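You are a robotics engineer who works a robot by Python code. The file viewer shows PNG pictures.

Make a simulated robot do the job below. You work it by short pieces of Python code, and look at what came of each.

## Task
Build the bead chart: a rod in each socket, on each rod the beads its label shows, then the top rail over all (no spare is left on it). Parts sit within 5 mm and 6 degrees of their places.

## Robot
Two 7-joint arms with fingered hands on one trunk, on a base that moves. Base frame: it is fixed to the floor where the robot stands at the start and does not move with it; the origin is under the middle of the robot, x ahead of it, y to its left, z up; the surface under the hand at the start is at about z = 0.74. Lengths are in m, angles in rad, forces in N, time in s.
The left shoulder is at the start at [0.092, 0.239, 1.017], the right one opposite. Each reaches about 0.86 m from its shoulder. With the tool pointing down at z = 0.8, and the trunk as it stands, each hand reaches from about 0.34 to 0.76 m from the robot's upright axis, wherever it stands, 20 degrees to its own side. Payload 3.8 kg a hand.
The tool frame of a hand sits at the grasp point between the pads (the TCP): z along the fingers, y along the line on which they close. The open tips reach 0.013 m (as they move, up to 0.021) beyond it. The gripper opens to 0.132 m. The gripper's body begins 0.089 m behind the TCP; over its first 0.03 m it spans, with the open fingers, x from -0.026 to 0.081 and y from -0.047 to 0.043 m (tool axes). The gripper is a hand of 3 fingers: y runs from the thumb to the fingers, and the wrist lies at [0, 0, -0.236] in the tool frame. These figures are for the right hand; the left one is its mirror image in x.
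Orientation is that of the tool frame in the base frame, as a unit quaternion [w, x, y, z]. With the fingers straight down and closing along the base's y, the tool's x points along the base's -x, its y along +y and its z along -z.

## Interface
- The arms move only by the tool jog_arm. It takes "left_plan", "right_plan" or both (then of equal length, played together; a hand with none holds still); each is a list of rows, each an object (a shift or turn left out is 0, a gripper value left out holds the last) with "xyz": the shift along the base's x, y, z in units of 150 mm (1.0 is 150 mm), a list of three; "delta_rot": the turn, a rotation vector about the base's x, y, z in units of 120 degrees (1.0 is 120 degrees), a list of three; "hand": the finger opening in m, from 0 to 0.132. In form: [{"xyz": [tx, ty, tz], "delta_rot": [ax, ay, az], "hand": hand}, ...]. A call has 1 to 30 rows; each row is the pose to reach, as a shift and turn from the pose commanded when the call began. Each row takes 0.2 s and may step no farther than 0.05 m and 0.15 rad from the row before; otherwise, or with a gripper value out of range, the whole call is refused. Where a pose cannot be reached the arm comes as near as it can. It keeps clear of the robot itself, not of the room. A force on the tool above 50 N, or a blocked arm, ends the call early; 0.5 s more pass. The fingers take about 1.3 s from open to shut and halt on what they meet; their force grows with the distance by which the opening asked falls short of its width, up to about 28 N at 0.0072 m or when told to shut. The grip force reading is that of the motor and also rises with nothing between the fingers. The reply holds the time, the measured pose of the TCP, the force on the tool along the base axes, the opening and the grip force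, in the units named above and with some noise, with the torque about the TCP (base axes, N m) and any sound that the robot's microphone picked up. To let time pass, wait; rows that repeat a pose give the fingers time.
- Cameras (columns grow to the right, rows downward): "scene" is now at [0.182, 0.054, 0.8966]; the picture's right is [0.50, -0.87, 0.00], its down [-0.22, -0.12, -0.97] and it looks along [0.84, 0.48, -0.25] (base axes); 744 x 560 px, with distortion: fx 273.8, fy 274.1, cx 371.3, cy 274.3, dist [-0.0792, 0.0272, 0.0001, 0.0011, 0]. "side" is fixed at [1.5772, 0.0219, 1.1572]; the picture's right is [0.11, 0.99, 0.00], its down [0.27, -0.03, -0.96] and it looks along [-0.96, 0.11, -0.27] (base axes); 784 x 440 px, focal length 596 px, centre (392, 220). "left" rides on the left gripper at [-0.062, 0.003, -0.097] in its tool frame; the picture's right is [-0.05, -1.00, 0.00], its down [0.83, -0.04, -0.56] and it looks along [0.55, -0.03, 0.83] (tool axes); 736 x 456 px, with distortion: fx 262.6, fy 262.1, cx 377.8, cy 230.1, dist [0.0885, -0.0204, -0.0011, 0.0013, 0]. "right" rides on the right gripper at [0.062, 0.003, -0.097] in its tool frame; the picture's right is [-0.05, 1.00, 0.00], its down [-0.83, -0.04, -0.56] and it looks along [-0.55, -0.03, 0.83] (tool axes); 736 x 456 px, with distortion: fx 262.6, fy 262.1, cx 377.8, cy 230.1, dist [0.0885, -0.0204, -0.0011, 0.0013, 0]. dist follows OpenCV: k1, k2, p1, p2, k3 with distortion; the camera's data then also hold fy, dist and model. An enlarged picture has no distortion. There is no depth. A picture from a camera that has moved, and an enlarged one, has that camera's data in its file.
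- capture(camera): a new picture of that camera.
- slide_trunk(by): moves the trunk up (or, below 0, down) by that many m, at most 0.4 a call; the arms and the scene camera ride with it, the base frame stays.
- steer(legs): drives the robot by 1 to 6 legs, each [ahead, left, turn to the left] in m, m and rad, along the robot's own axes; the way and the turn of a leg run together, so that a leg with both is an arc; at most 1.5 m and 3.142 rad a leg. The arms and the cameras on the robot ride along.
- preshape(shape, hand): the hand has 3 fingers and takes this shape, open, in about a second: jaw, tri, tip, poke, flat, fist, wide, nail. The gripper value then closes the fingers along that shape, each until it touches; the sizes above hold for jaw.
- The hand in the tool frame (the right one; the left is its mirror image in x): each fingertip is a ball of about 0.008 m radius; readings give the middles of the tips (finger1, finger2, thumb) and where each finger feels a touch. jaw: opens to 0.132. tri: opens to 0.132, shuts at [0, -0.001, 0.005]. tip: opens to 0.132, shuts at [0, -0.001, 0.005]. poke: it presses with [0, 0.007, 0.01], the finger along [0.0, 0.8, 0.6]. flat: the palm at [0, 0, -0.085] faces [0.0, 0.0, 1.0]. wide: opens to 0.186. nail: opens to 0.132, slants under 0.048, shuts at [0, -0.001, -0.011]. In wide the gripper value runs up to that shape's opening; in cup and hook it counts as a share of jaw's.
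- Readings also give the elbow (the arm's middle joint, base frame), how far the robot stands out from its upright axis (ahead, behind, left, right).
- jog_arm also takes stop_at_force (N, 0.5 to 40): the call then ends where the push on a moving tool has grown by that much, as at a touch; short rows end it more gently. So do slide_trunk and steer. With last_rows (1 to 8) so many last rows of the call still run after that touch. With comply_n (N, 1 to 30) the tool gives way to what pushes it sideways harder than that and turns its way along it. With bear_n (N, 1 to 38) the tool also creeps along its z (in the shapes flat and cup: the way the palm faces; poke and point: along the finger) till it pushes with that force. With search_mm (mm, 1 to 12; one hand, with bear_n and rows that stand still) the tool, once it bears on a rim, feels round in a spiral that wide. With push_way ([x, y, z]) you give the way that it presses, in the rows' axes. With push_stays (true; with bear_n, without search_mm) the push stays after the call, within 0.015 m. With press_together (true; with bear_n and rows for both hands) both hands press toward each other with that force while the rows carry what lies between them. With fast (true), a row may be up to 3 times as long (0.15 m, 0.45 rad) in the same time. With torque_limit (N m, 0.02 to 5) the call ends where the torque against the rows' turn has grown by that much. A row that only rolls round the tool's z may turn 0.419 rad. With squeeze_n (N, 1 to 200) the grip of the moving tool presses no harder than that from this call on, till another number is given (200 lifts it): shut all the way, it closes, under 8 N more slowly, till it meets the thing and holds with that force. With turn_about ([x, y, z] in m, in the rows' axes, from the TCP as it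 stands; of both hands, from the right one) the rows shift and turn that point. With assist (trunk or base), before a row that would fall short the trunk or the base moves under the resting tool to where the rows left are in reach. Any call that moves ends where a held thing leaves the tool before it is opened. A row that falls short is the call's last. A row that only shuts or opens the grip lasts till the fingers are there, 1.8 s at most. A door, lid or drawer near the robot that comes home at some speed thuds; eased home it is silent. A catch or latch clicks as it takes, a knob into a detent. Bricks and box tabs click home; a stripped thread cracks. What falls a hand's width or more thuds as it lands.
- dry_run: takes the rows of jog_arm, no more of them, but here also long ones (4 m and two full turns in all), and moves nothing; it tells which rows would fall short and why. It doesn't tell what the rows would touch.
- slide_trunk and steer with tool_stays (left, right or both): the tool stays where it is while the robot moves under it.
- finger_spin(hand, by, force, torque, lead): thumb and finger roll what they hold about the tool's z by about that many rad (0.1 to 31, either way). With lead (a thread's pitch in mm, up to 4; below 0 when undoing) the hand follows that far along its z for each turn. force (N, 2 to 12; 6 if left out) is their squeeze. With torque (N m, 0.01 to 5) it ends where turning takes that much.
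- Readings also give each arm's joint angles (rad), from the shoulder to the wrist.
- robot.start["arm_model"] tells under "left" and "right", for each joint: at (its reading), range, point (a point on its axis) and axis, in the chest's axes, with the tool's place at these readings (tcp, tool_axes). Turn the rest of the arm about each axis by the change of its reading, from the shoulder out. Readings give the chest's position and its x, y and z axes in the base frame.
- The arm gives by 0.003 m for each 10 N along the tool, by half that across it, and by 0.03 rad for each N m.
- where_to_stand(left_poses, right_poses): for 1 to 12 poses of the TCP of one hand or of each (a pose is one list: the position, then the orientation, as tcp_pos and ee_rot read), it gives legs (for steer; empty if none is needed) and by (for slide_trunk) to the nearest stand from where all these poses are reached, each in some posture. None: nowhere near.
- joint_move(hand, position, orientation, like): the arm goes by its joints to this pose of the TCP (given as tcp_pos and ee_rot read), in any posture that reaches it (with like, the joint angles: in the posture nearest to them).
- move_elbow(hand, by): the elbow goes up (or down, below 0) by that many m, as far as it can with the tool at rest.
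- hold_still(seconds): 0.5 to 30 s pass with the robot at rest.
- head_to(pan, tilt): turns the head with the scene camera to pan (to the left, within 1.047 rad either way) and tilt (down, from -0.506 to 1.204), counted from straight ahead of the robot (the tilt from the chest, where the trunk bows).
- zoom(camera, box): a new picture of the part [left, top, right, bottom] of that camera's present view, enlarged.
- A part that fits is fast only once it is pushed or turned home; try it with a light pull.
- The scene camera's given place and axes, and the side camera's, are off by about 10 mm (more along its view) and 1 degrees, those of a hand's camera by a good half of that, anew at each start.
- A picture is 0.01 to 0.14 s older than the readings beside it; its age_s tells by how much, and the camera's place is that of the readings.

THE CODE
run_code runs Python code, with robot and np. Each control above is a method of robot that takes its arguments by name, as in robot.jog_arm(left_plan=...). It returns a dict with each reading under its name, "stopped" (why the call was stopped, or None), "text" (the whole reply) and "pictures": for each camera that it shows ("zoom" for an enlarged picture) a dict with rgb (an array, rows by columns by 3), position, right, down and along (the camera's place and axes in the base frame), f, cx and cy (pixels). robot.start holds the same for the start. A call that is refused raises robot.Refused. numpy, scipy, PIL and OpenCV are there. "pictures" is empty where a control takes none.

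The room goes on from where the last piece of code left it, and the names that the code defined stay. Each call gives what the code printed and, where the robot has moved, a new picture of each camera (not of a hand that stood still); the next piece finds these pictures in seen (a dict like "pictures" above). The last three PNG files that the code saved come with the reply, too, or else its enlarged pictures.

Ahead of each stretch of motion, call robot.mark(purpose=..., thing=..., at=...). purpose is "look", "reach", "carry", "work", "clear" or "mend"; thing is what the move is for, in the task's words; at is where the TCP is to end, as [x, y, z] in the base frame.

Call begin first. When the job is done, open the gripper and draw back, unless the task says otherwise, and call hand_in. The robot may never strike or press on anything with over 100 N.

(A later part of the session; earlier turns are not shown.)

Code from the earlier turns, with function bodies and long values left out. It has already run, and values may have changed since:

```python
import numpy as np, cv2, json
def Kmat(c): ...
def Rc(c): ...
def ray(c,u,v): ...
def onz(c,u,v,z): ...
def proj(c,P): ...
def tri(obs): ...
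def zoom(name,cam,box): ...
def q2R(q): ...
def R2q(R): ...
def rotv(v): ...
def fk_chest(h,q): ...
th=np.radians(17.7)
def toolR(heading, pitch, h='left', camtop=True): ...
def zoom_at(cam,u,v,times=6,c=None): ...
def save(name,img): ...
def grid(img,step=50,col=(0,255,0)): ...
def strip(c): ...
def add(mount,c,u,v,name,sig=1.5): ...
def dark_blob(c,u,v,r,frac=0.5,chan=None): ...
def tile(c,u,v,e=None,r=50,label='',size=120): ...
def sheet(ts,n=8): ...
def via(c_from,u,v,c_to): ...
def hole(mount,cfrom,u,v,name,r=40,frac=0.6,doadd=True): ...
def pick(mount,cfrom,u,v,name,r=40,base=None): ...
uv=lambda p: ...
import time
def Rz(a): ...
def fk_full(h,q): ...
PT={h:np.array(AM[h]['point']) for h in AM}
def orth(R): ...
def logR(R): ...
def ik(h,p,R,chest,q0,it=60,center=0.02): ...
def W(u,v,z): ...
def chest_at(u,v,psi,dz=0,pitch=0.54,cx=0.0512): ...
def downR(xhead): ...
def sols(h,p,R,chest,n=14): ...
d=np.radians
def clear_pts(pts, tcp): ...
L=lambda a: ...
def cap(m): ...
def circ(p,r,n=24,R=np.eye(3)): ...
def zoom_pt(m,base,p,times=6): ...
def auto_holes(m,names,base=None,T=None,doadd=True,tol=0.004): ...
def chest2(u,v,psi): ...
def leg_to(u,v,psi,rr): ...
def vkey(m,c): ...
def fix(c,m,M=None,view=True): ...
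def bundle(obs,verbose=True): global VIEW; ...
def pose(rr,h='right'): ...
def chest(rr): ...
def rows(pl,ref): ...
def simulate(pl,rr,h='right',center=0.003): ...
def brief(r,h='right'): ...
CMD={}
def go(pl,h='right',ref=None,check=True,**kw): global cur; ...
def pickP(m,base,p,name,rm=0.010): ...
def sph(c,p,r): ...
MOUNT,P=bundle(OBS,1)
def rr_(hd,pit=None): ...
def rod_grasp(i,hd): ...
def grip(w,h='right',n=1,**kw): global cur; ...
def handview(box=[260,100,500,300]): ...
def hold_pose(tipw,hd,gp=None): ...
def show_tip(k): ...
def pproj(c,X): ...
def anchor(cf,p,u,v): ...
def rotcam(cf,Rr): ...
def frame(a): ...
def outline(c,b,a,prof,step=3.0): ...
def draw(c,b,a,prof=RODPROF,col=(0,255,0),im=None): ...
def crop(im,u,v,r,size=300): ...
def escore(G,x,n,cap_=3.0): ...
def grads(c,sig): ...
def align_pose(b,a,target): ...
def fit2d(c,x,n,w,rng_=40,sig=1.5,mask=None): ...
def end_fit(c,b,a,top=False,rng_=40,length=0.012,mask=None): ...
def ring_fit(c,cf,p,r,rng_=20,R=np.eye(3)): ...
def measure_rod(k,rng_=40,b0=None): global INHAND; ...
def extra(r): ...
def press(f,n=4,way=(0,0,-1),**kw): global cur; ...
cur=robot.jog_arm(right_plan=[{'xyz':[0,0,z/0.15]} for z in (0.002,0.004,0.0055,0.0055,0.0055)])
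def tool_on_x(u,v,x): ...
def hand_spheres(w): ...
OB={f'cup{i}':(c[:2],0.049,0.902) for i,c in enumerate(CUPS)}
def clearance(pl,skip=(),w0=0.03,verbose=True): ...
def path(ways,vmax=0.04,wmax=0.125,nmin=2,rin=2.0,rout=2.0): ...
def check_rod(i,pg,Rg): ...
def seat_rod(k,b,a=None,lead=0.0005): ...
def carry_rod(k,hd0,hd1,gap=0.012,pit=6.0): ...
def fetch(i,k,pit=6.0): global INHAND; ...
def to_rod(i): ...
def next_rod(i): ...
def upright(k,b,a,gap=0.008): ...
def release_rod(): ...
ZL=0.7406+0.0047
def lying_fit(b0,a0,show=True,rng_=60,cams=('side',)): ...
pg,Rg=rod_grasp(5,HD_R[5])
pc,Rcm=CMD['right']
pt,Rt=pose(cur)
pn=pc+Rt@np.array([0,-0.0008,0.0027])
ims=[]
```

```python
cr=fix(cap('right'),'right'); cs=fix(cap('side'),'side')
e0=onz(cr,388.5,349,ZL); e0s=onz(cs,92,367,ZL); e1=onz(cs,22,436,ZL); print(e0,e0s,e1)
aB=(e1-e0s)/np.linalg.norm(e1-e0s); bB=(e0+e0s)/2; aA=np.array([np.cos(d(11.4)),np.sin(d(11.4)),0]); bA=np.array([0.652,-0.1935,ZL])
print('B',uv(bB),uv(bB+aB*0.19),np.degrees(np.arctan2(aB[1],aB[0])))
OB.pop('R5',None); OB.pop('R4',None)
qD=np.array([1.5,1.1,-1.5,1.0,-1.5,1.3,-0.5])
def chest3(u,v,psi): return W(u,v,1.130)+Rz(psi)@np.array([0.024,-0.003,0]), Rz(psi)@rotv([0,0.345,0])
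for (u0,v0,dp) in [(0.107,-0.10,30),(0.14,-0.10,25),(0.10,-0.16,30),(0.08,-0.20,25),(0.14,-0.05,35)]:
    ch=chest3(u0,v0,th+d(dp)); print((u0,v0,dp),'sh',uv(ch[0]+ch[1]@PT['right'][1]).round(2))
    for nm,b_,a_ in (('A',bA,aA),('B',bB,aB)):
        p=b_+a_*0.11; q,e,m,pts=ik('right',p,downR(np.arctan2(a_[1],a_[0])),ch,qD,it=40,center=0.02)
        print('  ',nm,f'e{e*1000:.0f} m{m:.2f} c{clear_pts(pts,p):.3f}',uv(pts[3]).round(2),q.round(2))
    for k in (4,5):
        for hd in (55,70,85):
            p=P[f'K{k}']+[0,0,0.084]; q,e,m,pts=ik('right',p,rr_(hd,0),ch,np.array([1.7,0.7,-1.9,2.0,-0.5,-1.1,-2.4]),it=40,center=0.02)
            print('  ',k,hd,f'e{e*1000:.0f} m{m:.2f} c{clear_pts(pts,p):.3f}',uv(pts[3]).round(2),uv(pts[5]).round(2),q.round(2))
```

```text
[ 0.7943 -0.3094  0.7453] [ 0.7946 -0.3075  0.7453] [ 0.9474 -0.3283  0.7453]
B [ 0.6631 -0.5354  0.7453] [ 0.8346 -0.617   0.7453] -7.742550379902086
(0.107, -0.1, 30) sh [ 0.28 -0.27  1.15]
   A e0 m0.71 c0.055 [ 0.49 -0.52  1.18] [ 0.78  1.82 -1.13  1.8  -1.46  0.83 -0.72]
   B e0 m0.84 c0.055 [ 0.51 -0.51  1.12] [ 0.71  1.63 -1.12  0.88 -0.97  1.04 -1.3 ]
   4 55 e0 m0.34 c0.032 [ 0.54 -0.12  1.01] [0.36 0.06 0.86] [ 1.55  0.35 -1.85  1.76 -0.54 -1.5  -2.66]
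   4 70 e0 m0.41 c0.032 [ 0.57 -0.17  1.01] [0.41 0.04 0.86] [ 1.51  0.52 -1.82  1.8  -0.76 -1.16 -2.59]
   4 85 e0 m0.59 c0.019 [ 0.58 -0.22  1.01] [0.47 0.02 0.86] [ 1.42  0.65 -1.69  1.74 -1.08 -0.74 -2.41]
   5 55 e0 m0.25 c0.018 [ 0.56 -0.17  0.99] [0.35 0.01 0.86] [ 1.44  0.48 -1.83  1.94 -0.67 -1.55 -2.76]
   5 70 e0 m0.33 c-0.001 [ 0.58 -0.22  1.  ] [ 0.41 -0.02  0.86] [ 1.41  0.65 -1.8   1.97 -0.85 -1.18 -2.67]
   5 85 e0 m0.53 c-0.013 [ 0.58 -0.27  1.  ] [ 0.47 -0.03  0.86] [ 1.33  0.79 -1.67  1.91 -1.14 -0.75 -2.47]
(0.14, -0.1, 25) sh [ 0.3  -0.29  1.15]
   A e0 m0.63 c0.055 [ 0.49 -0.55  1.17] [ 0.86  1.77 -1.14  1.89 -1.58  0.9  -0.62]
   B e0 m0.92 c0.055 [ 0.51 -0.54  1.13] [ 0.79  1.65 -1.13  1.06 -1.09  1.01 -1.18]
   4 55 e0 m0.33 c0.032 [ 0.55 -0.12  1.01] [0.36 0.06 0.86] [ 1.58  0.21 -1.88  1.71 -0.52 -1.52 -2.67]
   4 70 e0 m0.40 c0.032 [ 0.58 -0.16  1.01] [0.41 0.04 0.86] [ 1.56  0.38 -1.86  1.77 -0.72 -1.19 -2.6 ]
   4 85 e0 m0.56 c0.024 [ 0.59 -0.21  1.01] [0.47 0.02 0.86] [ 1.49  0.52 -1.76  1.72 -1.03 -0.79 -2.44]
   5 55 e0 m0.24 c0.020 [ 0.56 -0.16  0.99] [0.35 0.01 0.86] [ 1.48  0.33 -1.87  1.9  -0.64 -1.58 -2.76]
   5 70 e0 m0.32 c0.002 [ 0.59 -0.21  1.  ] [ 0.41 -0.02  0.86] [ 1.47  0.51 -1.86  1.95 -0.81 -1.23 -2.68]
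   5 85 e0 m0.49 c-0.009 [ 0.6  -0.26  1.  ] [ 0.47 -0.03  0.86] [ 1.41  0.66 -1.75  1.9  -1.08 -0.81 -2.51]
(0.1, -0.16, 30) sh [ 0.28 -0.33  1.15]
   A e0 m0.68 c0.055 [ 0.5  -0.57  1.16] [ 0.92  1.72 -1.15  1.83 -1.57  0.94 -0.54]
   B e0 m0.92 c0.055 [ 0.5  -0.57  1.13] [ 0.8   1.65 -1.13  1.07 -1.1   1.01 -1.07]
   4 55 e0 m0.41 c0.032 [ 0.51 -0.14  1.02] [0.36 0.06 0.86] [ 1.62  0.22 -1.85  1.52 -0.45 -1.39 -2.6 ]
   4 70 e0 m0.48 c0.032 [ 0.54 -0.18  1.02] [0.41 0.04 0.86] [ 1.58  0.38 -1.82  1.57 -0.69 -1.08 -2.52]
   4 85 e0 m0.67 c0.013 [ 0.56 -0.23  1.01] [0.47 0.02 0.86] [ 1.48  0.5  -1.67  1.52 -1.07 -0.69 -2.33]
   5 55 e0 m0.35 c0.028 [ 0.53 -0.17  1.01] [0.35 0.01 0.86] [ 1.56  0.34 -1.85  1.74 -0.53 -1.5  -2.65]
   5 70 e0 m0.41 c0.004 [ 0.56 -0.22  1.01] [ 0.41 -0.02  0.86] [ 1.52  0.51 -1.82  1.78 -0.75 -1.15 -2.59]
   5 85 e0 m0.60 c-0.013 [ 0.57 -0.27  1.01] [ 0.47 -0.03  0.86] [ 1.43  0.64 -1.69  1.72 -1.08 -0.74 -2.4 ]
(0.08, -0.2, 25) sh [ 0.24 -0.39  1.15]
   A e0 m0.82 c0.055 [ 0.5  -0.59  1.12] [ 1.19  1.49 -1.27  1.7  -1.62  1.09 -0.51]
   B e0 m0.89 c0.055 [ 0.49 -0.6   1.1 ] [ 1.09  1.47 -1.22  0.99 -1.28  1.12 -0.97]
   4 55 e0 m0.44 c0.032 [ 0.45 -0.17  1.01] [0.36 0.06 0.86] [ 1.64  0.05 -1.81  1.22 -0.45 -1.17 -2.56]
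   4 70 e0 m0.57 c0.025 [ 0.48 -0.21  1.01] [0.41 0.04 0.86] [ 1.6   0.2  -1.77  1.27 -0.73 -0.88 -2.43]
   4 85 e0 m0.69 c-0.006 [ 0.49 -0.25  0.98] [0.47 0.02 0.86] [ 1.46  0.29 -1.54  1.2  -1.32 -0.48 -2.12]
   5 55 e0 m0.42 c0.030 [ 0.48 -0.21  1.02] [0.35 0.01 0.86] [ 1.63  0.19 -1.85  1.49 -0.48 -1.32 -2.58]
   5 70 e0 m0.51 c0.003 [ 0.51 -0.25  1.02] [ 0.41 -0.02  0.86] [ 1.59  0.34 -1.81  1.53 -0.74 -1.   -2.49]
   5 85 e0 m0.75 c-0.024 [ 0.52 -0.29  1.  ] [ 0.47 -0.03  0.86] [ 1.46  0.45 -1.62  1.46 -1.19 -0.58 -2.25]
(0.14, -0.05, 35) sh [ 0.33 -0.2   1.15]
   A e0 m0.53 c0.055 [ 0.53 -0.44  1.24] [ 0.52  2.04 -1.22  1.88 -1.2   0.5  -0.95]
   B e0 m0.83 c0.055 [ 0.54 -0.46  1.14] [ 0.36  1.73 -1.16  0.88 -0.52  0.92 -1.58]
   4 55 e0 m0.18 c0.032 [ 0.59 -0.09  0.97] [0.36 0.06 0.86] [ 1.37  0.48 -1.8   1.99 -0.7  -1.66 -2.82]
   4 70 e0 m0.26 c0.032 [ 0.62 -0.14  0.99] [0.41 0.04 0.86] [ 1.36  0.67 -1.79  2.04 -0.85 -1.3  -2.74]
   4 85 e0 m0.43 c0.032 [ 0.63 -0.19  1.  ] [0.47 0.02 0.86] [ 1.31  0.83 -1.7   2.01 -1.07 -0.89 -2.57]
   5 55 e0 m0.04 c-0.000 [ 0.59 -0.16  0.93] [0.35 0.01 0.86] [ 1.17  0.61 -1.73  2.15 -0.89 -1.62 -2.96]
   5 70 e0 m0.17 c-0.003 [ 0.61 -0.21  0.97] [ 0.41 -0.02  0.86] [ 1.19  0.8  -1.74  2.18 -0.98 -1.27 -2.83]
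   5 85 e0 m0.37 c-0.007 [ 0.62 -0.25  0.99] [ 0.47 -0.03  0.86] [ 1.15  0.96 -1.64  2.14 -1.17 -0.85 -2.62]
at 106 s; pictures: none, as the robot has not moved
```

```python
leg=leg_to(0.095,-0.19,th+d(27),cur); print(leg)
# check the ride of the right hand over the table
x,y,h=cur['robot x, y, heading']; pt,Rt=pose(cur); rel=Rz(-h)@(pt-[x,y,0]); Rrel=Rz(-h)@Rt; ride=[]; pos=np.array([x,y,0.]); hh=h
for i in range(20):
    pos=pos+Rz(hh+leg[2]/40)@np.array([leg[0],leg[1],0])/20; hh+=leg[2]/20; ride.append((pos+Rz(hh)@rel,Rz(hh)@Rrel,0.01))
print(uv(ride[-1][0])); assert clearance(ride)>0.03
robot.mark(purpose='mend',thing='rod',at=L(bB+aB*0.13))
cur=robot.steer(legs=[leg]); CMD['right']=None; brief(cur); print(cur['robot x, y, heading'],uv(np.r_[cur['robot x, y, heading'][:2],0]))
```

```text
[-0.0001646777682813586, -0.3557891996698866, 0.3721621756414653]
[ 0.9437 -0.5827  0.9095]
clear [('cup0', (0.1138, 0)), ('cup1', (0.3034, 0)), ('K3', (0.6974, 0)), ('K2', (0.7523, 0))]
t 109.5 stop None | p [ 1.0795 -0.2666  0.909 ] uv [ 0.947 -0.582  0.909] F [-0.4, 0.1, -0.7] T [0.01, 0.01, -0.02] w 0.0 gf 15.1 | q [ 1.49  1.56 -2.1   1.35 -0.47 -0.9  -1.89] el [ 0.52 -0.58  1.16]
[0.1534, -0.1572, 0.787] [ 0.0983 -0.1964  0.    ]
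at 110 s; pictures: scene, right, left, side
```

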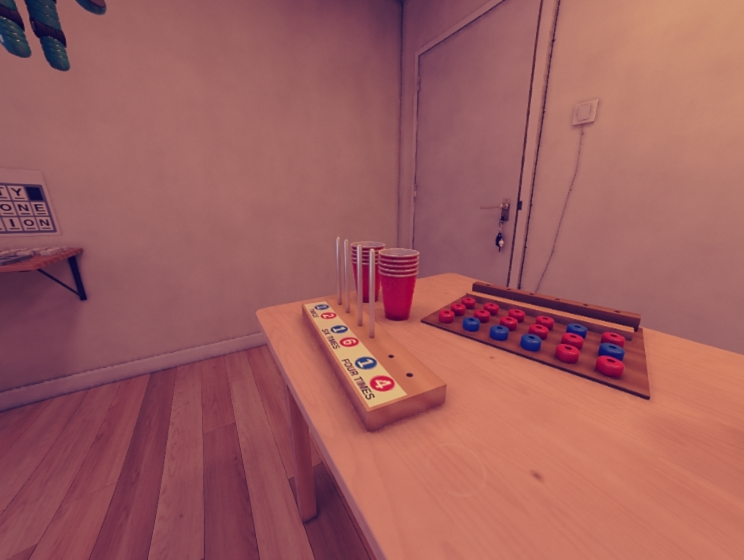

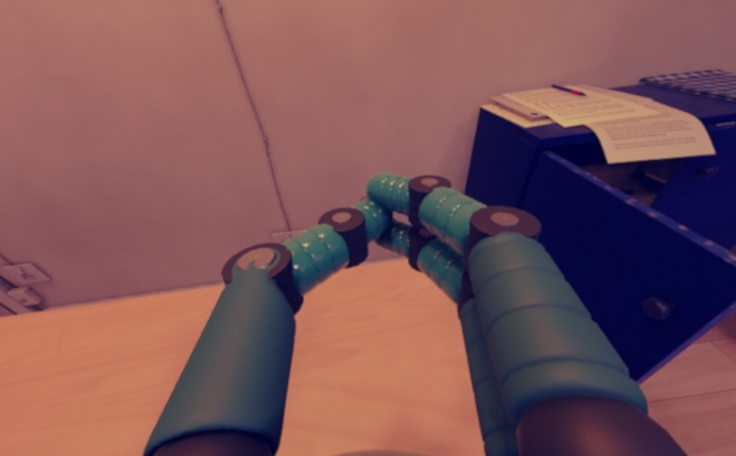

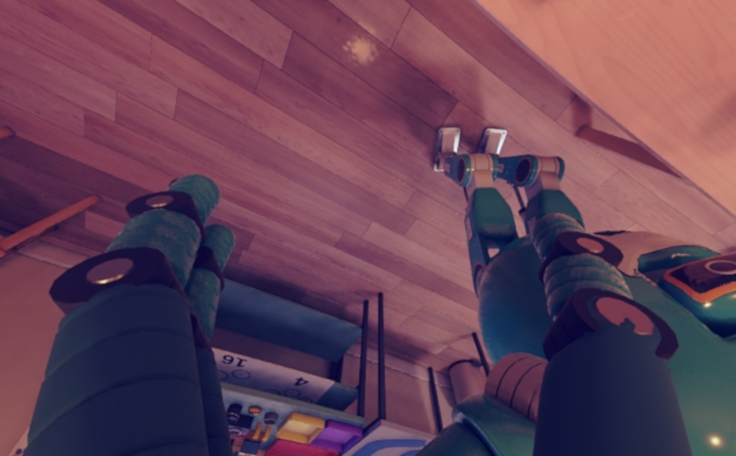

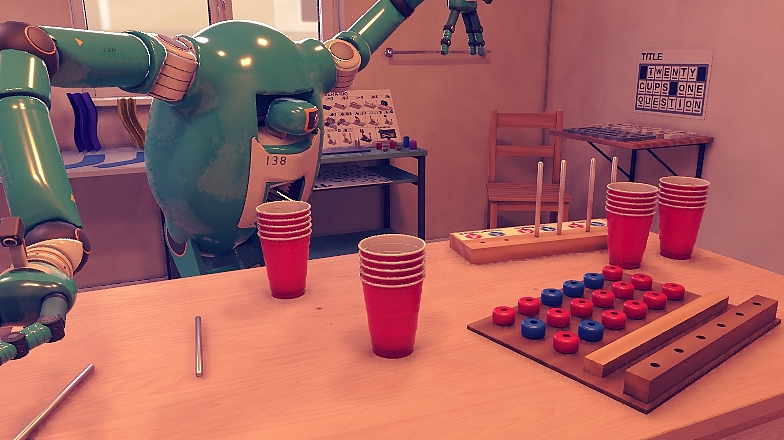

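```python
pc,Rcm=pose(cur)
RB=downR(np.arctan2(aB[1],aB[0])); gB=bB+aB*0.13; preB=np.r_[gB[:2],0.785]
pl=path([(pc,Rcm,0.132),(W(0.86,-0.585,0.865),rr_(-14,50),0.06),(preB,RB,0.024)],vmax=0.04,wmax=0.11,rout=3)
print(len(pl)); simulate(pl,cur)
print(robot.dry_run(right_plan=rows(pl,(pc,Rcm)))['text'])
Rk=rr_(52,0); pk=P['K4']+[0,0,0.145]
ways=[(np.r_[gB[:2],0.745],RB,0.0),(np.r_[gB[:2],0.80],RB,0),(W(0.79,-0.50,0.96),rr_(-5,45),0),(W(0.78,-0.33,1.07),rr_(15,10),0),(W(0.68,-0.02,1.07),rr_(35,0),0),(pk+[0,0,0.05],Rk,0),(pk,Rk,0)]
pl2=path(ways,vmax=0.044)
print(len(pl2)); simulate(pl+pl2,cur)
seq=pl[2::3]+[pl[-1]]+pl2[1::2]; print(len(seq))
print(robot.dry_run(right_plan=rows(seq,(pc,Rcm)))['text'])
```

```text
17
0 [ 0.94 -0.58  0.91] [ 1.46  1.58 -2.05  1.37 -0.46 -0.88 -1.93] e0 m0.51 c0.10 [ 0.52 -0.58  1.16]
3 [ 0.91 -0.58  0.9 ] [ 1.54  1.74 -1.98  1.54 -0.1  -0.62 -2.33] e0 m0.59 c0.13 [ 0.49 -0.61  1.19]
6 [ 0.88 -0.58  0.88] [ 1.7   1.81 -2.03  1.57  0.63 -0.5  -2.99] e6 m0.01 c0.14 [ 0.47 -0.62  1.21]
9 [ 0.84 -0.59  0.85] [ 2.2   1.73 -2.56  1.46  1.48 -0.49 -2.99] e220 m0.01 c0.15 [ 0.49 -0.6   1.23]
12 [ 0.81 -0.59  0.82] [ 1.61  1.72 -1.92  1.3   1.88 -0.8  -2.99] e309 m0.01 c0.12 [ 0.49 -0.6   1.2 ]
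15 [ 0.78 -0.59  0.79] [ 1.01  1.59 -1.14  1.06  1.89 -1.15 -2.99] e339 m0.01 c0.10 [ 0.5  -0.6   1.13]
16 [ 0.78 -0.59  0.78] [ 0.89  1.56 -0.94  1.04  1.81 -1.21 -2.99] e336 m0.01 c0.10 [ 0.5  -0.61  1.12]
right hand would fall short: row 8, 9, 10, 11, 12, 13, 14, 15, 16, 17 (row 8: joint 3, 7 at its end (1 is at the shoulder); short by 0.006 m and 0.052 rad; another posture of the arm reaches the last pose; with assist the robot looks for a place from which the rows are in reach)
right fingertips at the last pose, as now bent (base frame): [[0.935, -0.331, 0.781], [0.911, -0.328, 0.781], [0.924, -0.325, 0.783]]
34
0 [ 0.94 -0.58  0.91] [ 1.46  1.58 -2.05  1.37 -0.46 -0.88 -1.93] e0 m0.51 c0.10 [ 0.52 -0.58  1.16]
3 [ 0.91 -0.58  0.9 ] [ 1.54  1.74 -1.98  1.54 -0.1  -0.62 -2.33] e0 m0.59 c0.13 [ 0.49 -0.61  1.19]
6 [ 0.88 -0.58  0.88] [ 1.7   1.81 -2.03  1.57  0.63 -0.5  -2.99] e6 m0.01 c0.14 [ 0.47 -0.62  1.21]
9 [ 0.84 -0.59  0.85] [ 2.2   1.73 -2.56  1.46  1.48 -0.49 -2.99] e220 m0.01 c0.15 [ 0.49 -0.6   1.23]
12 [ 0.81 -0.59  0.82] [ 1.61  1.72 -1.92  1.3   1.88 -0.8  -2.99] e309 m0.01 c0.12 [ 0.49 -0.6   1.2 ]
15 [ 0.78 -0.59  0.79] [ 1.01  1.59 -1.14  1.06  1.89 -1.15 -2.99] e339 m0.01 c0.10 [ 0.5  -0.6   1.13]
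18 [ 0.78 -0.59  0.79] [ 0.75  1.51 -0.68  1.03  1.68 -1.29 -2.99] e332 m0.01 c0.10 [ 0.49 -0.61  1.1 ]
21 [ 0.78 -0.57  0.88] [ 0.42  1.82 -0.4   1.48  1.67 -1.07 -2.99] e273 m0.01 c0.19 [ 0.45 -0.64  1.19]
24 [ 0.79 -0.53  0.93] [ 0.05  2.32 -0.43  1.83  1.49 -0.38 -2.99] e133 m0.01 c0.22 [ 0.44 -0.57  1.32]
27 [ 0.79 -0.47  0.99] [ 0.34  2.32 -0.57  2.11  0.55 -0.54 -2.7 ] e0 m0.25 c0.25 [ 0.41 -0.59  1.33]
30 [ 0.79 -0.4   1.05] [ 0.49  2.22 -0.58  2.28  0.1  -0.81 -2.5 ] e0 m0.23 c0.23 [ 0.41 -0.61  1.31]
33 [ 0.77 -0.28  1.07] [ 0.55  1.7  -0.35  2.34  0.01 -1.03 -2.99] e0 m0.01 c0.17 [ 0.46 -0.64  1.16]
36 [ 0.73 -0.15  1.07] [ 1.26  1.45 -1.05  2.37 -0.13 -1.23 -2.99] e3 m0.01 c0.13 [ 0.54 -0.56  1.13]
39 [ 0.69 -0.03  1.07] [ 1.56  1.12 -1.34  2.27 -0.19 -1.39 -2.99] e0 m0.02 c0.12 [ 0.58 -0.45  1.12]
42 [0.62 0.08 1.06] [ 1.72  0.79 -1.48  2.11 -0.2  -1.47 -2.95] e0 m0.06 c0.12 [ 0.59 -0.33  1.12]
45 [0.55 0.18 1.03] [ 1.83  0.47 -1.59  1.86 -0.18 -1.46 -2.86] e0 m0.15 c0.13 [ 0.55 -0.23  1.12]
48 [0.49 0.26 0.96] [ 1.82  0.17 -1.71  1.52 -0.22 -1.37 -2.72] e0 m0.29 c0.12 [ 0.5  -0.16  1.09]
50 [0.49 0.26 0.92] [ 1.76  0.11 -1.79  1.43 -0.27 -1.35 -2.64] e0 m0.36 c0.09 [ 0.49 -0.15  1.06]
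23
right hand would fall short: row 3, 4, 5, 6, 7, 8, 9, 10, 11, 12, 13 (row 3: joint 3, 7 at its end (1 is at the shoulder); short by 0.019 m and 0.157 rad; another posture of the arm reaches the last pose; with assist the robot looks for a place from which the rows are in reach)
right fingertips at the last pose, as now bent (base frame): [[0.397, 0.398, 0.932], [0.397, 0.398, 0.908], [0.392, 0.398, 0.92]]
at 110 s; pictures: scene, side
```

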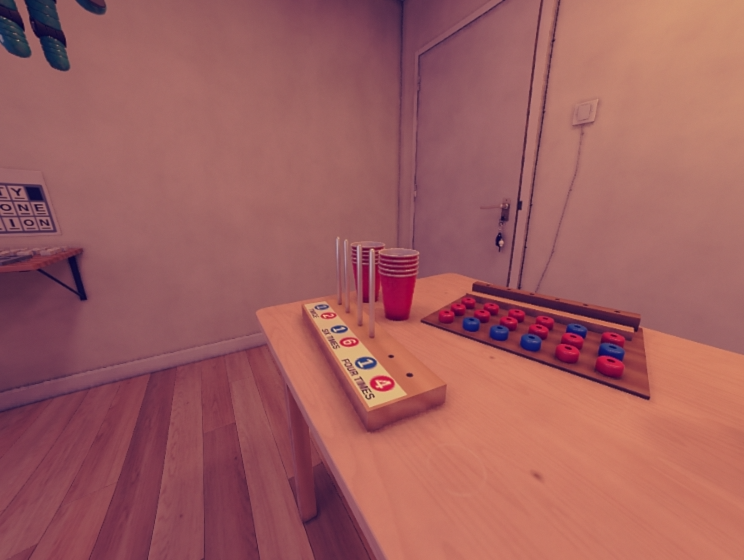

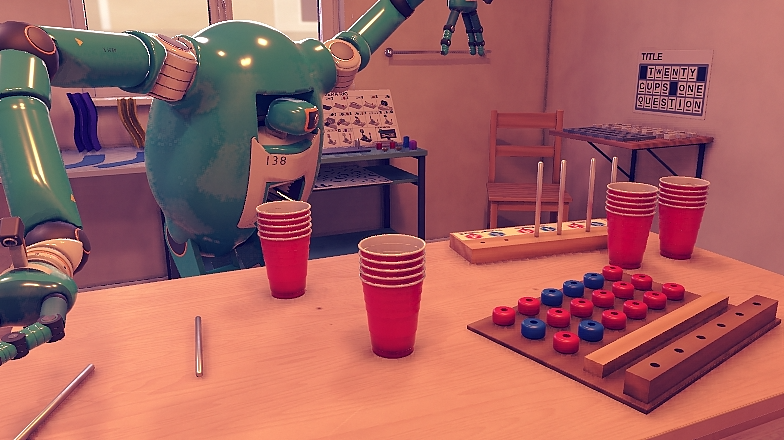

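```python
def jpath(q0,q1,ch,w=0.03,n=12,verbose=True,rodL=None):
    out=[]
    for s in np.linspace(0,1,n+1):
        t,Rt_,pts,_=fk_full('right',q0+(q1-q0)*s); p=ch[0]+ch[1]@t; R=ch[1]@Rt_; out.append((p,R,w)); pts=ch[0]+pts@ch[1].T
        if verbose: print(round(s,2),uv(p).round(2),'z axis',uv(R[:,2]).round(2),f'c{clear_pts(pts,p):.3f}',uv(pts[3]).round(2),'' if rodL is None else uv(p-R[:,0]*rodL).round(2))
    return out
ch=chest(cur); q0=np.array(cur['right_joint angles']); preB=np.r_[gB[:2],0.81]
q1,e,m,pts=ik('right',preB,RB,ch,np.array([1.2,1.55,-1.6,1.0,-0.9,1.0,-1.3]),it=40,center=0.002); print(q1,e,m)
jp=jpath(q0,q1,ch,n=6)
qk,e,m,pts=ik('right',pk+[0,0,0.04],Rk,ch,np.array([1.8,0.15,-1.8,1.45,-0.27,-1.35,-2.6]),it=40,center=0.002); print(qk,e,m)
for zl in (0.85,0.95):
    ql,e,m,pts=ik('right',np.r_[gB[:2],zl],RB,ch,q1,it=40,center=0.002); print(ql,e,m)
    jp=jpath(ql,qk,ch,rodL=0.13)
```

```text
[ 1.3262  1.6436 -1.5626  1.0743 -1.0973  1.1151 -1.0158] 2.0206364052201326e-16 0.8919975425290982
0.0 [ 0.95 -0.58  0.91] z axis [ 0.99 -0.14 -0.09] c0.101 [ 0.52 -0.58  1.16] 
0.17 [ 0.95 -0.55  0.87] z axis [ 0.95  0.01 -0.31] c0.094 [ 0.52 -0.58  1.16] 
0.33 [ 0.94 -0.53  0.84] z axis [ 0.85  0.11 -0.52] c0.089 [ 0.52 -0.58  1.16] 
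0.5 [ 0.92 -0.53  0.82] z axis [ 0.69  0.17 -0.71] c0.088 [ 0.51 -0.59  1.16] 
0.67 [ 0.88 -0.53  0.8 ] z axis [ 0.48  0.16 -0.86] c0.092 [ 0.51 -0.59  1.16] 
0.83 [ 0.83 -0.56  0.8 ] z axis [ 0.25  0.1  -0.96] c0.102 [ 0.51 -0.59  1.16] 
1.0 [ 0.78 -0.59  0.81] z axis [ 0.  0. -1.] c0.120 [ 0.51 -0.6   1.17] 
[ 1.8823  0.1499 -1.7937  1.5149 -0.1655 -1.382  -2.6318] 2.242025235105681e-16 0.37016378567451236
[ 1.3487  1.7    -1.4805  1.1101 -1.1489  1.2103 -0.9908] 2.0014830212433605e-16 0.7968678040239097
0.0 [ 0.78 -0.59  0.85] z axis [ 0. -0. -1.] c0.160 [ 0.5  -0.6   1.18] [ 0.66 -0.54  0.85]
0.08 [ 0.82 -0.48  0.82] z axis [ 0.13  0.17 -0.98] c0.128 [ 0.52 -0.58  1.16] [ 0.7  -0.45  0.81]
0.17 [ 0.85 -0.36  0.81] z axis [ 0.22  0.35 -0.91] c0.107 [ 0.54 -0.54  1.14] [ 0.72 -0.35  0.78]
0.25 [ 0.86 -0.24  0.81] z axis [ 0.28  0.52 -0.81] c0.089 [ 0.56 -0.51  1.13] [ 0.74 -0.25  0.76]
0.33 [ 0.85 -0.13  0.82] z axis [ 0.33  0.66 -0.68] c-0.001 [ 0.58 -0.47  1.12] [ 0.74 -0.15  0.76]
0.42 [ 0.83 -0.04  0.85] z axis [ 0.36  0.76 -0.54] c-0.031 [ 0.59 -0.43  1.11] [ 0.73 -0.05  0.76]
0.5 [0.8  0.05 0.87] z axis [ 0.38  0.83 -0.41] c-0.011 [ 0.59 -0.39  1.1 ] [0.72 0.04 0.77]
0.58 [0.76 0.12 0.9 ] z axis [ 0.41  0.87 -0.29] c0.044 [ 0.59 -0.34  1.1 ] [0.69 0.12 0.79]
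0.67 [0.71 0.17 0.92] z axis [ 0.44  0.88 -0.19] c0.084 [ 0.58 -0.3   1.1 ] [0.65 0.18 0.8 ]
0.75 [0.66 0.21 0.94] z axis [ 0.48  0.87 -0.11] c0.088 [ 0.56 -0.26  1.1 ] [0.62 0.22 0.81]
0.83 [0.61 0.24 0.95] z axis [ 0.52  0.85 -0.06] c0.100 [ 0.55 -0.22  1.1 ] [0.58 0.25 0.82]
0.92 [0.55 0.26 0.96] z axis [ 0.57  0.82 -0.02] c0.115 [ 0.52 -0.18  1.1 ] [0.54 0.26 0.83]
1.0 [0.49 0.26 0.96] z axis [0.62 0.79 0.  ] c0.133 [ 0.49 -0.15  1.1 ] [0.49 0.26 0.83]
[ 1.5419  1.782  -1.4246  1.1112 -1.2322  1.459  -0.9741] 2.7894008272968645e-16 0.5481446573778233
0.0 [ 0.78 -0.59  0.95] z axis [ 0. -0. -1.] c0.260 [ 0.48 -0.61  1.21] [ 0.66 -0.54  0.95]
0.08 [ 0.83 -0.48  0.92] z axis [ 0.13  0.16 -0.98] c0.227 [ 0.51 -0.58  1.19] [ 0.71 -0.45  0.91]
0.17 [ 0.86 -0.36  0.9 ] z axis [ 0.22  0.35 -0.91] c0.203 [ 0.54 -0.55  1.18] [ 0.74 -0.36  0.87]
0.25 [ 0.87 -0.24  0.9 ] z axis [ 0.28  0.52 -0.81] c0.124 [ 0.56 -0.51  1.17] [ 0.76 -0.26  0.85]
0.33 [ 0.86 -0.13  0.91] z axis [ 0.31  0.67 -0.68] c0.058 [ 0.58 -0.47  1.15] [ 0.76 -0.15  0.84]
0.42 [ 0.84 -0.02  0.92] z axis [ 0.32  0.78 -0.53] c0.044 [ 0.59 -0.43  1.14] [ 0.75 -0.05  0.83]
0.5 [0.8  0.06 0.94] z axis [ 0.33  0.86 -0.39] c0.048 [ 0.59 -0.39  1.13] [0.73 0.04 0.83]
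0.58 [0.76 0.13 0.95] z axis [ 0.35  0.9  -0.26] c0.077 [ 0.59 -0.34  1.13] [0.7  0.12 0.84]
0.67 [0.71 0.19 0.96] z axis [ 0.39  0.91 -0.16] c0.117 [ 0.58 -0.3   1.12] [0.66 0.19 0.84]
0.75 [0.66 0.23 0.97] z axis [ 0.43  0.9  -0.08] c0.111 [ 0.57 -0.26  1.12] [0.62 0.23 0.85]
0.83 [0.61 0.25 0.97] z axis [ 0.49  0.87 -0.04] c0.114 [ 0.55 -0.22  1.11] [0.58 0.26 0.84]
0.92 [0.55 0.26 0.97] z axis [ 0.55  0.83 -0.01] c0.121 [ 0.52 -0.18  1.11] [0.54 0.27 0.84]
1.0 [0.49 0.26 0.96] z axis [0.62 0.79 0.  ] c0.133 [ 0.49 -0.15  1.1 ] [0.49 0.26 0.83]
at 110 s; pictures: none, as the robot has not moved
```

```python
robot.mark(purpose='mend',thing='rod',at=L(np.r_[gB[:2],0.745]))
cur=robot.preshape(shape='nail',hand='right'); brief(cur); print(cur['right_fingertips'])
preB=np.r_[gB[:2],0.815]
cur=robot.joint_move(hand='right',position=L(preB),orientation=R2q(RB),like=L(q1)); brief(cur); extra(cur)
CMD['right']=(preB,RB); print(pose(cur)[0]-preB,logR(pose(cur)[1]@RB.T))
```

```text
t 110.5 stop None | p [ 1.0799 -0.2669  0.9087] uv [ 0.948 -0.583  0.909] F [0.3, -0.3, -0.4] T [0.0, -0.04, -0.02] w 0.1207 gf 0.1 | q [ 1.49  1.56 -2.1   1.35 -0.47 -0.9  -1.89] el [ 0.52 -0.58  1.16]
[[0.0118, 0.0706, 0.0068], [-0.0119, 0.0696, 0.0063], [-0.0005, -0.0703, 0.0061]]
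t 113.9 stop None | p [ 0.9228 -0.3261  0.8148] uv [ 0.78  -0.591  0.815] F [0.7, 1.1, -0.1] T [0.0, -0.02, 0.02] w 0.1318 gf 0.0 | q [ 1.31  1.64 -1.52  1.07 -1.11  1.14 -1.01] el [ 0.51 -0.6   1.17]
    []
[-0.0005 -0.0001 -0.0002] [-0.0017  0.0041 -0.0029]
at 114 s; pictures: scene, right, side
```

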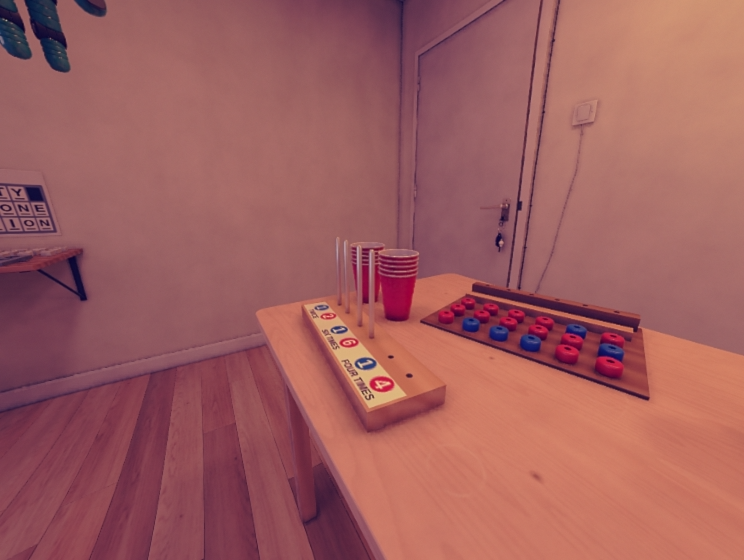

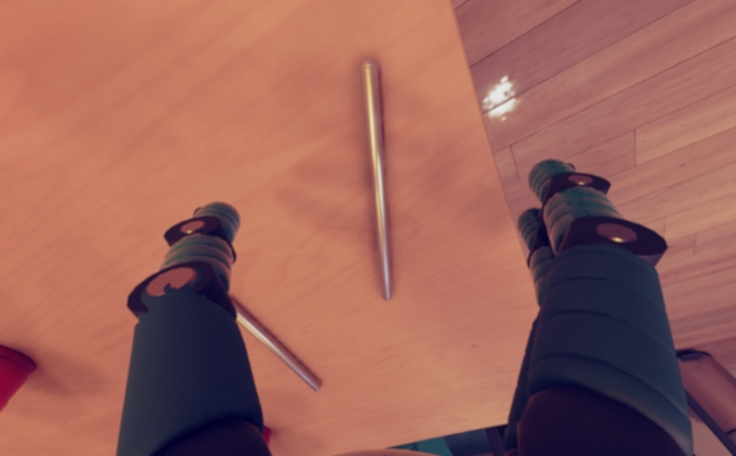

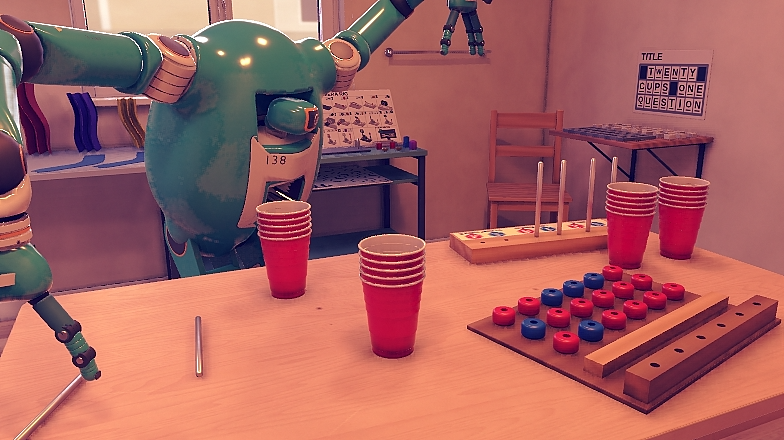

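```python
def lying_ends(b0,a0,rng_=50):
    base=cap('right'); es=[];ims=[]
    for top in (False,True):
        e=b0+a0*0.19*top; c,u,v=zoom_pt('right',base,e,4); cf=fix(c,'right',view=False)
        p_,sc=end_fit(cf,b0,a0,top=top,rng_=rng_,length=0.015); es.append((onz(cf,*p_,ZL),cf,sc))
    a=(es[1][0]-es[0][0]); ln=np.linalg.norm(a); a/=ln; b=(es[0][0]+es[1][0])/2-a*0.095
    for top,(e,cf,sc) in zip((0,1),es):
        u,v=pproj(cf,e)[0]; ims.append(crop(draw(cf,e-a*0.19*top,a),u,v,0.02*cf['f']/((e-cf['position'])@cf['along']),360))
    save('m',np.hstack(ims)); print('len',round(ln,4),'near',es[0][0],'far',es[1][0],'ang',np.degrees(np.arctan2(a[1],a[0])).round(2),'scores',[round(e[2],2) for e in es])
    return b,a
cr=fix(seen['right'],'right'); e0=onz(cr,388,297,ZL); e1=onz(cr,369,61,ZL); print(e0,e1,np.linalg.norm(e1-e0))
a0=(e1-e0)/np.linalg.norm(e1-e0)
bB,aB=lying_ends((e0+e1)/2-a0*0.095,a0,rng_=16)
print('A near end',onz(cr,319,386,ZL),bA)
```

```text
[ 0.7935 -0.3111  0.7453] [ 0.9799 -0.3333  0.7453] 0.18775825838248977
len 0.1909 near [ 0.7914 -0.31    0.7453] far [ 0.9806 -0.3356  0.7453] ang -7.7 scores [np.float64(0.64), np.float64(0.58)]
A near end [ 0.6533 -0.1979  0.7453] [ 0.652  -0.1935  0.7453]
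at 114 s; pictures: m.png
```

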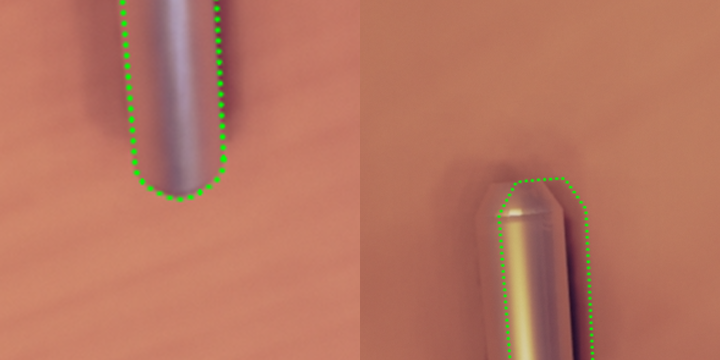

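```python
e0=np.array([0.7914,-0.3105,ZL]); e1=np.array([0.9803,-0.3333,ZL]); aB=(e1-e0)/np.linalg.norm(e1-e0); bB=e0
RB=downR(np.arctan2(aB[1],aB[0])); gB=bB+aB*0.127
pc,Rcm=CMD['right']
pl=path([(pc,Rcm,0.132),(np.r_[gB[:2],0.785],RB,0.045),(np.r_[gB[:2],0.766],RB,0.02)],vmax=0.011,nmin=6)
print(len(pl)); go(pl); print(cur['right_fingertips'])
save('a',robot.zoom(camera='right',box=[260,120,500,320])['pictures']['zoom']['rgb'])
save('b',robot.zoom(camera='side',box=[0,340,150,425])['pictures']['zoom']['rgb'])
```

```text
7
t 115.8 stop None | p [ 0.9179 -0.327   0.7669] uv [ 0.775 -0.591  0.767] F [-1.0, 0.1, -0.4] T [0.0, -0.01, 0.01] w 0.0418 gf 0.1 | q [ 1.22  1.58 -1.53  1.05 -1.09  1.03 -1.03] el [ 0.51 -0.59  1.14]
[[0.0119, 0.0219, -0.0109], [-0.0123, 0.0212, -0.0115], [-0.0006, -0.0303, -0.0109]]
at 116 s; pictures: scene, right, side, a.png, b.png
```

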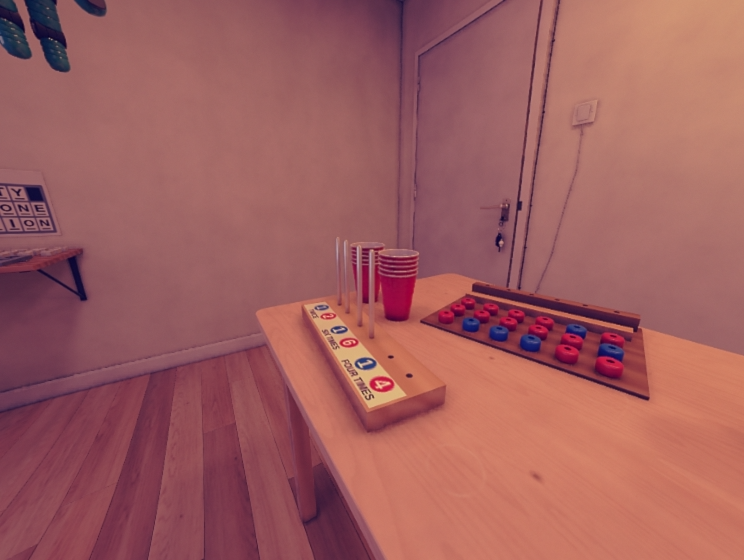

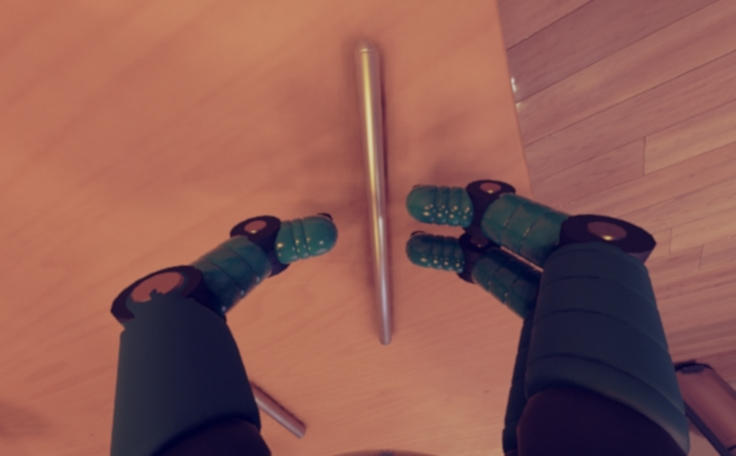

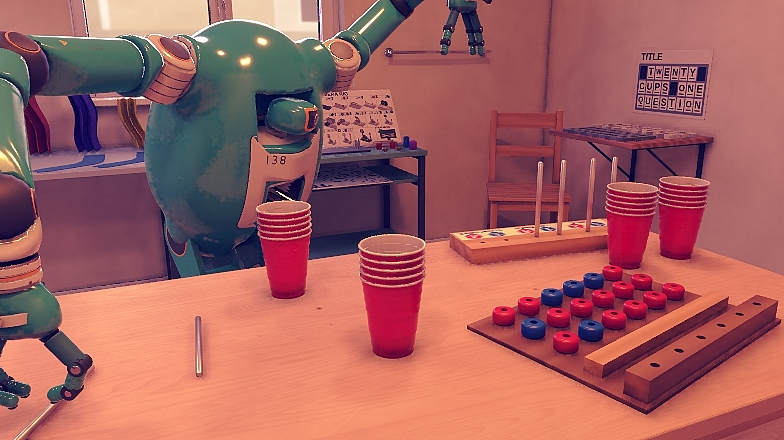

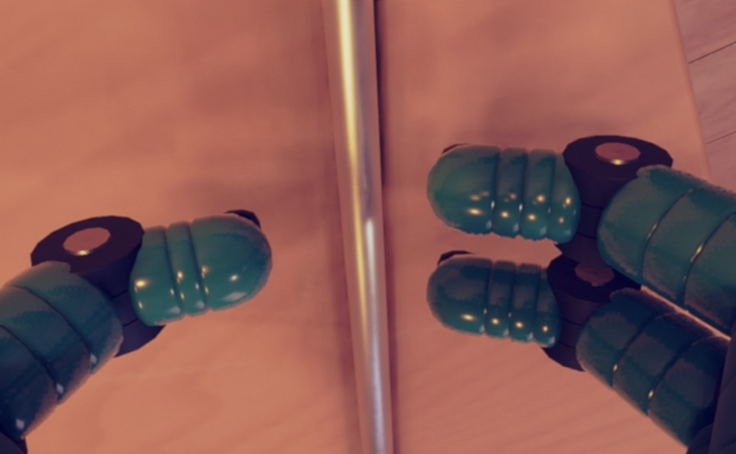

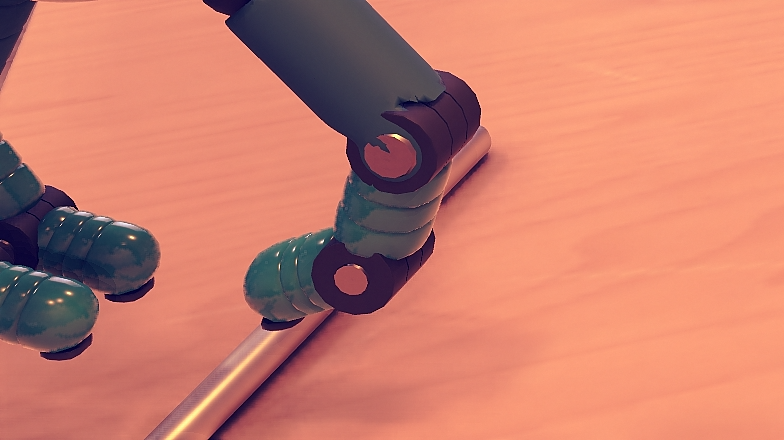

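```python
r_=robot.dry_run(right_plan=[{'xyz':[0,0,0]}]); print(r_['text'])
c=robot.zoom(camera='right',box=[260,120,500,320])['pictures']['zoom']; cf=fix(c,'right',view=False); im=draw(cf,bB,aB)
save('a',im); save('b',robot.zoom(camera='side',box=[0,340,150,425])['pictures']['zoom']['rgb'])
pt,Rt=pose(cur); print(Rt.T@(gB-pt),logR(Rt@RB.T))
```

```text
every row is in reach
right fingertips at the last pose, as now bent (base frame): [[0.927, -0.346, 0.777], [0.903, -0.343, 0.777], [0.92, -0.301, 0.778]]
[-0.0006 -0.0013  0.0216] [-0.002   0.0001  0.002 ]
at 116 s; pictures: scene, side, a.png, b.png
```

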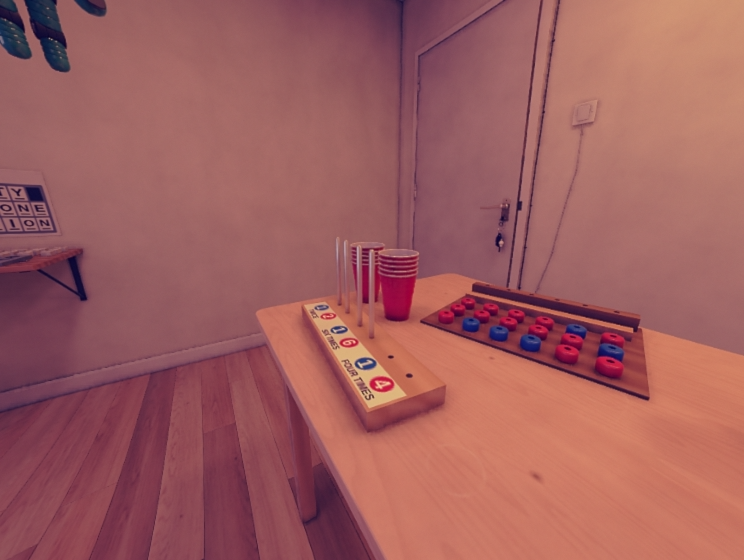

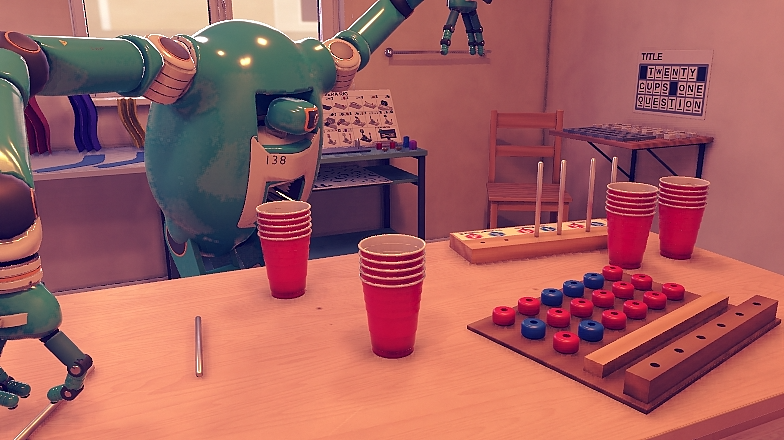

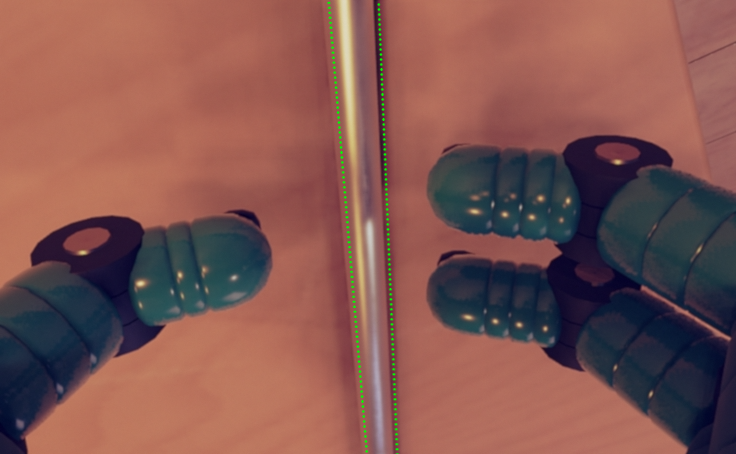

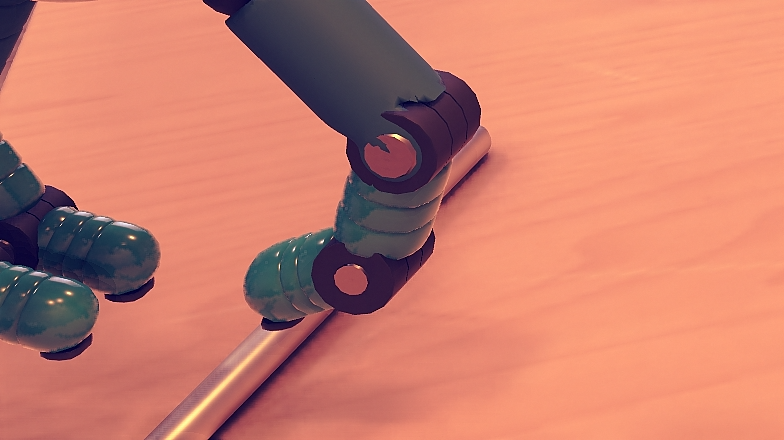

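```python
pc,Rcm=CMD['right']
go(path([(pc,Rcm,0.02),(pc+Rcm[:,1]*-0.0007+[0,0,0.7445-pc[2]],Rcm,0.02)],vmax=0.008,nmin=4)); print(cur['right_fingertips'])
press(3,n=4); print(cur['right_fingertips'])
save('a',robot.zoom(camera='right',box=[280,150,480,320])['pictures']['zoom']['rgb'])
save('b',robot.zoom(camera='side',box=[0,367,130,440])['pictures']['zoom']['rgb'])
```

```text
t 117.6 stop None | p [ 0.918  -0.3248  0.7442] uv [ 0.776 -0.589  0.744] F [0.1, 0.2, -0.8] T [0.01, 0.0, 0.01] w 0.0188 gf 0.0 | q [ 1.18  1.53 -1.52  1.   -1.07  1.01 -1.06] el [ 0.52 -0.59  1.13]
[[0.0124, 0.0173, -0.0118], [-0.0123, 0.0178, -0.011], [-0.0001, -0.0188, -0.0121]]
t 118.8 stop None | p [ 0.9202 -0.3263  0.7402] uv [ 0.777 -0.591  0.74 ] F [0.5, 0.0, 0.1] T [0.04, -0.01, -0.03] w 0.0188 gf 0.1 | q [ 1.17  1.52 -1.52  0.99 -1.07  1.   -1.06] el [ 0.52 -0.58  1.13]
    ['right_mean force: [0.12, 0.15, -0.02]']
[[0.0124, 0.0173, -0.0118], [-0.0123, 0.0178, -0.011], [-0.0001, -0.0188, -0.0121]]
at 119 s; pictures: scene, right, side, a.png, b.png
```

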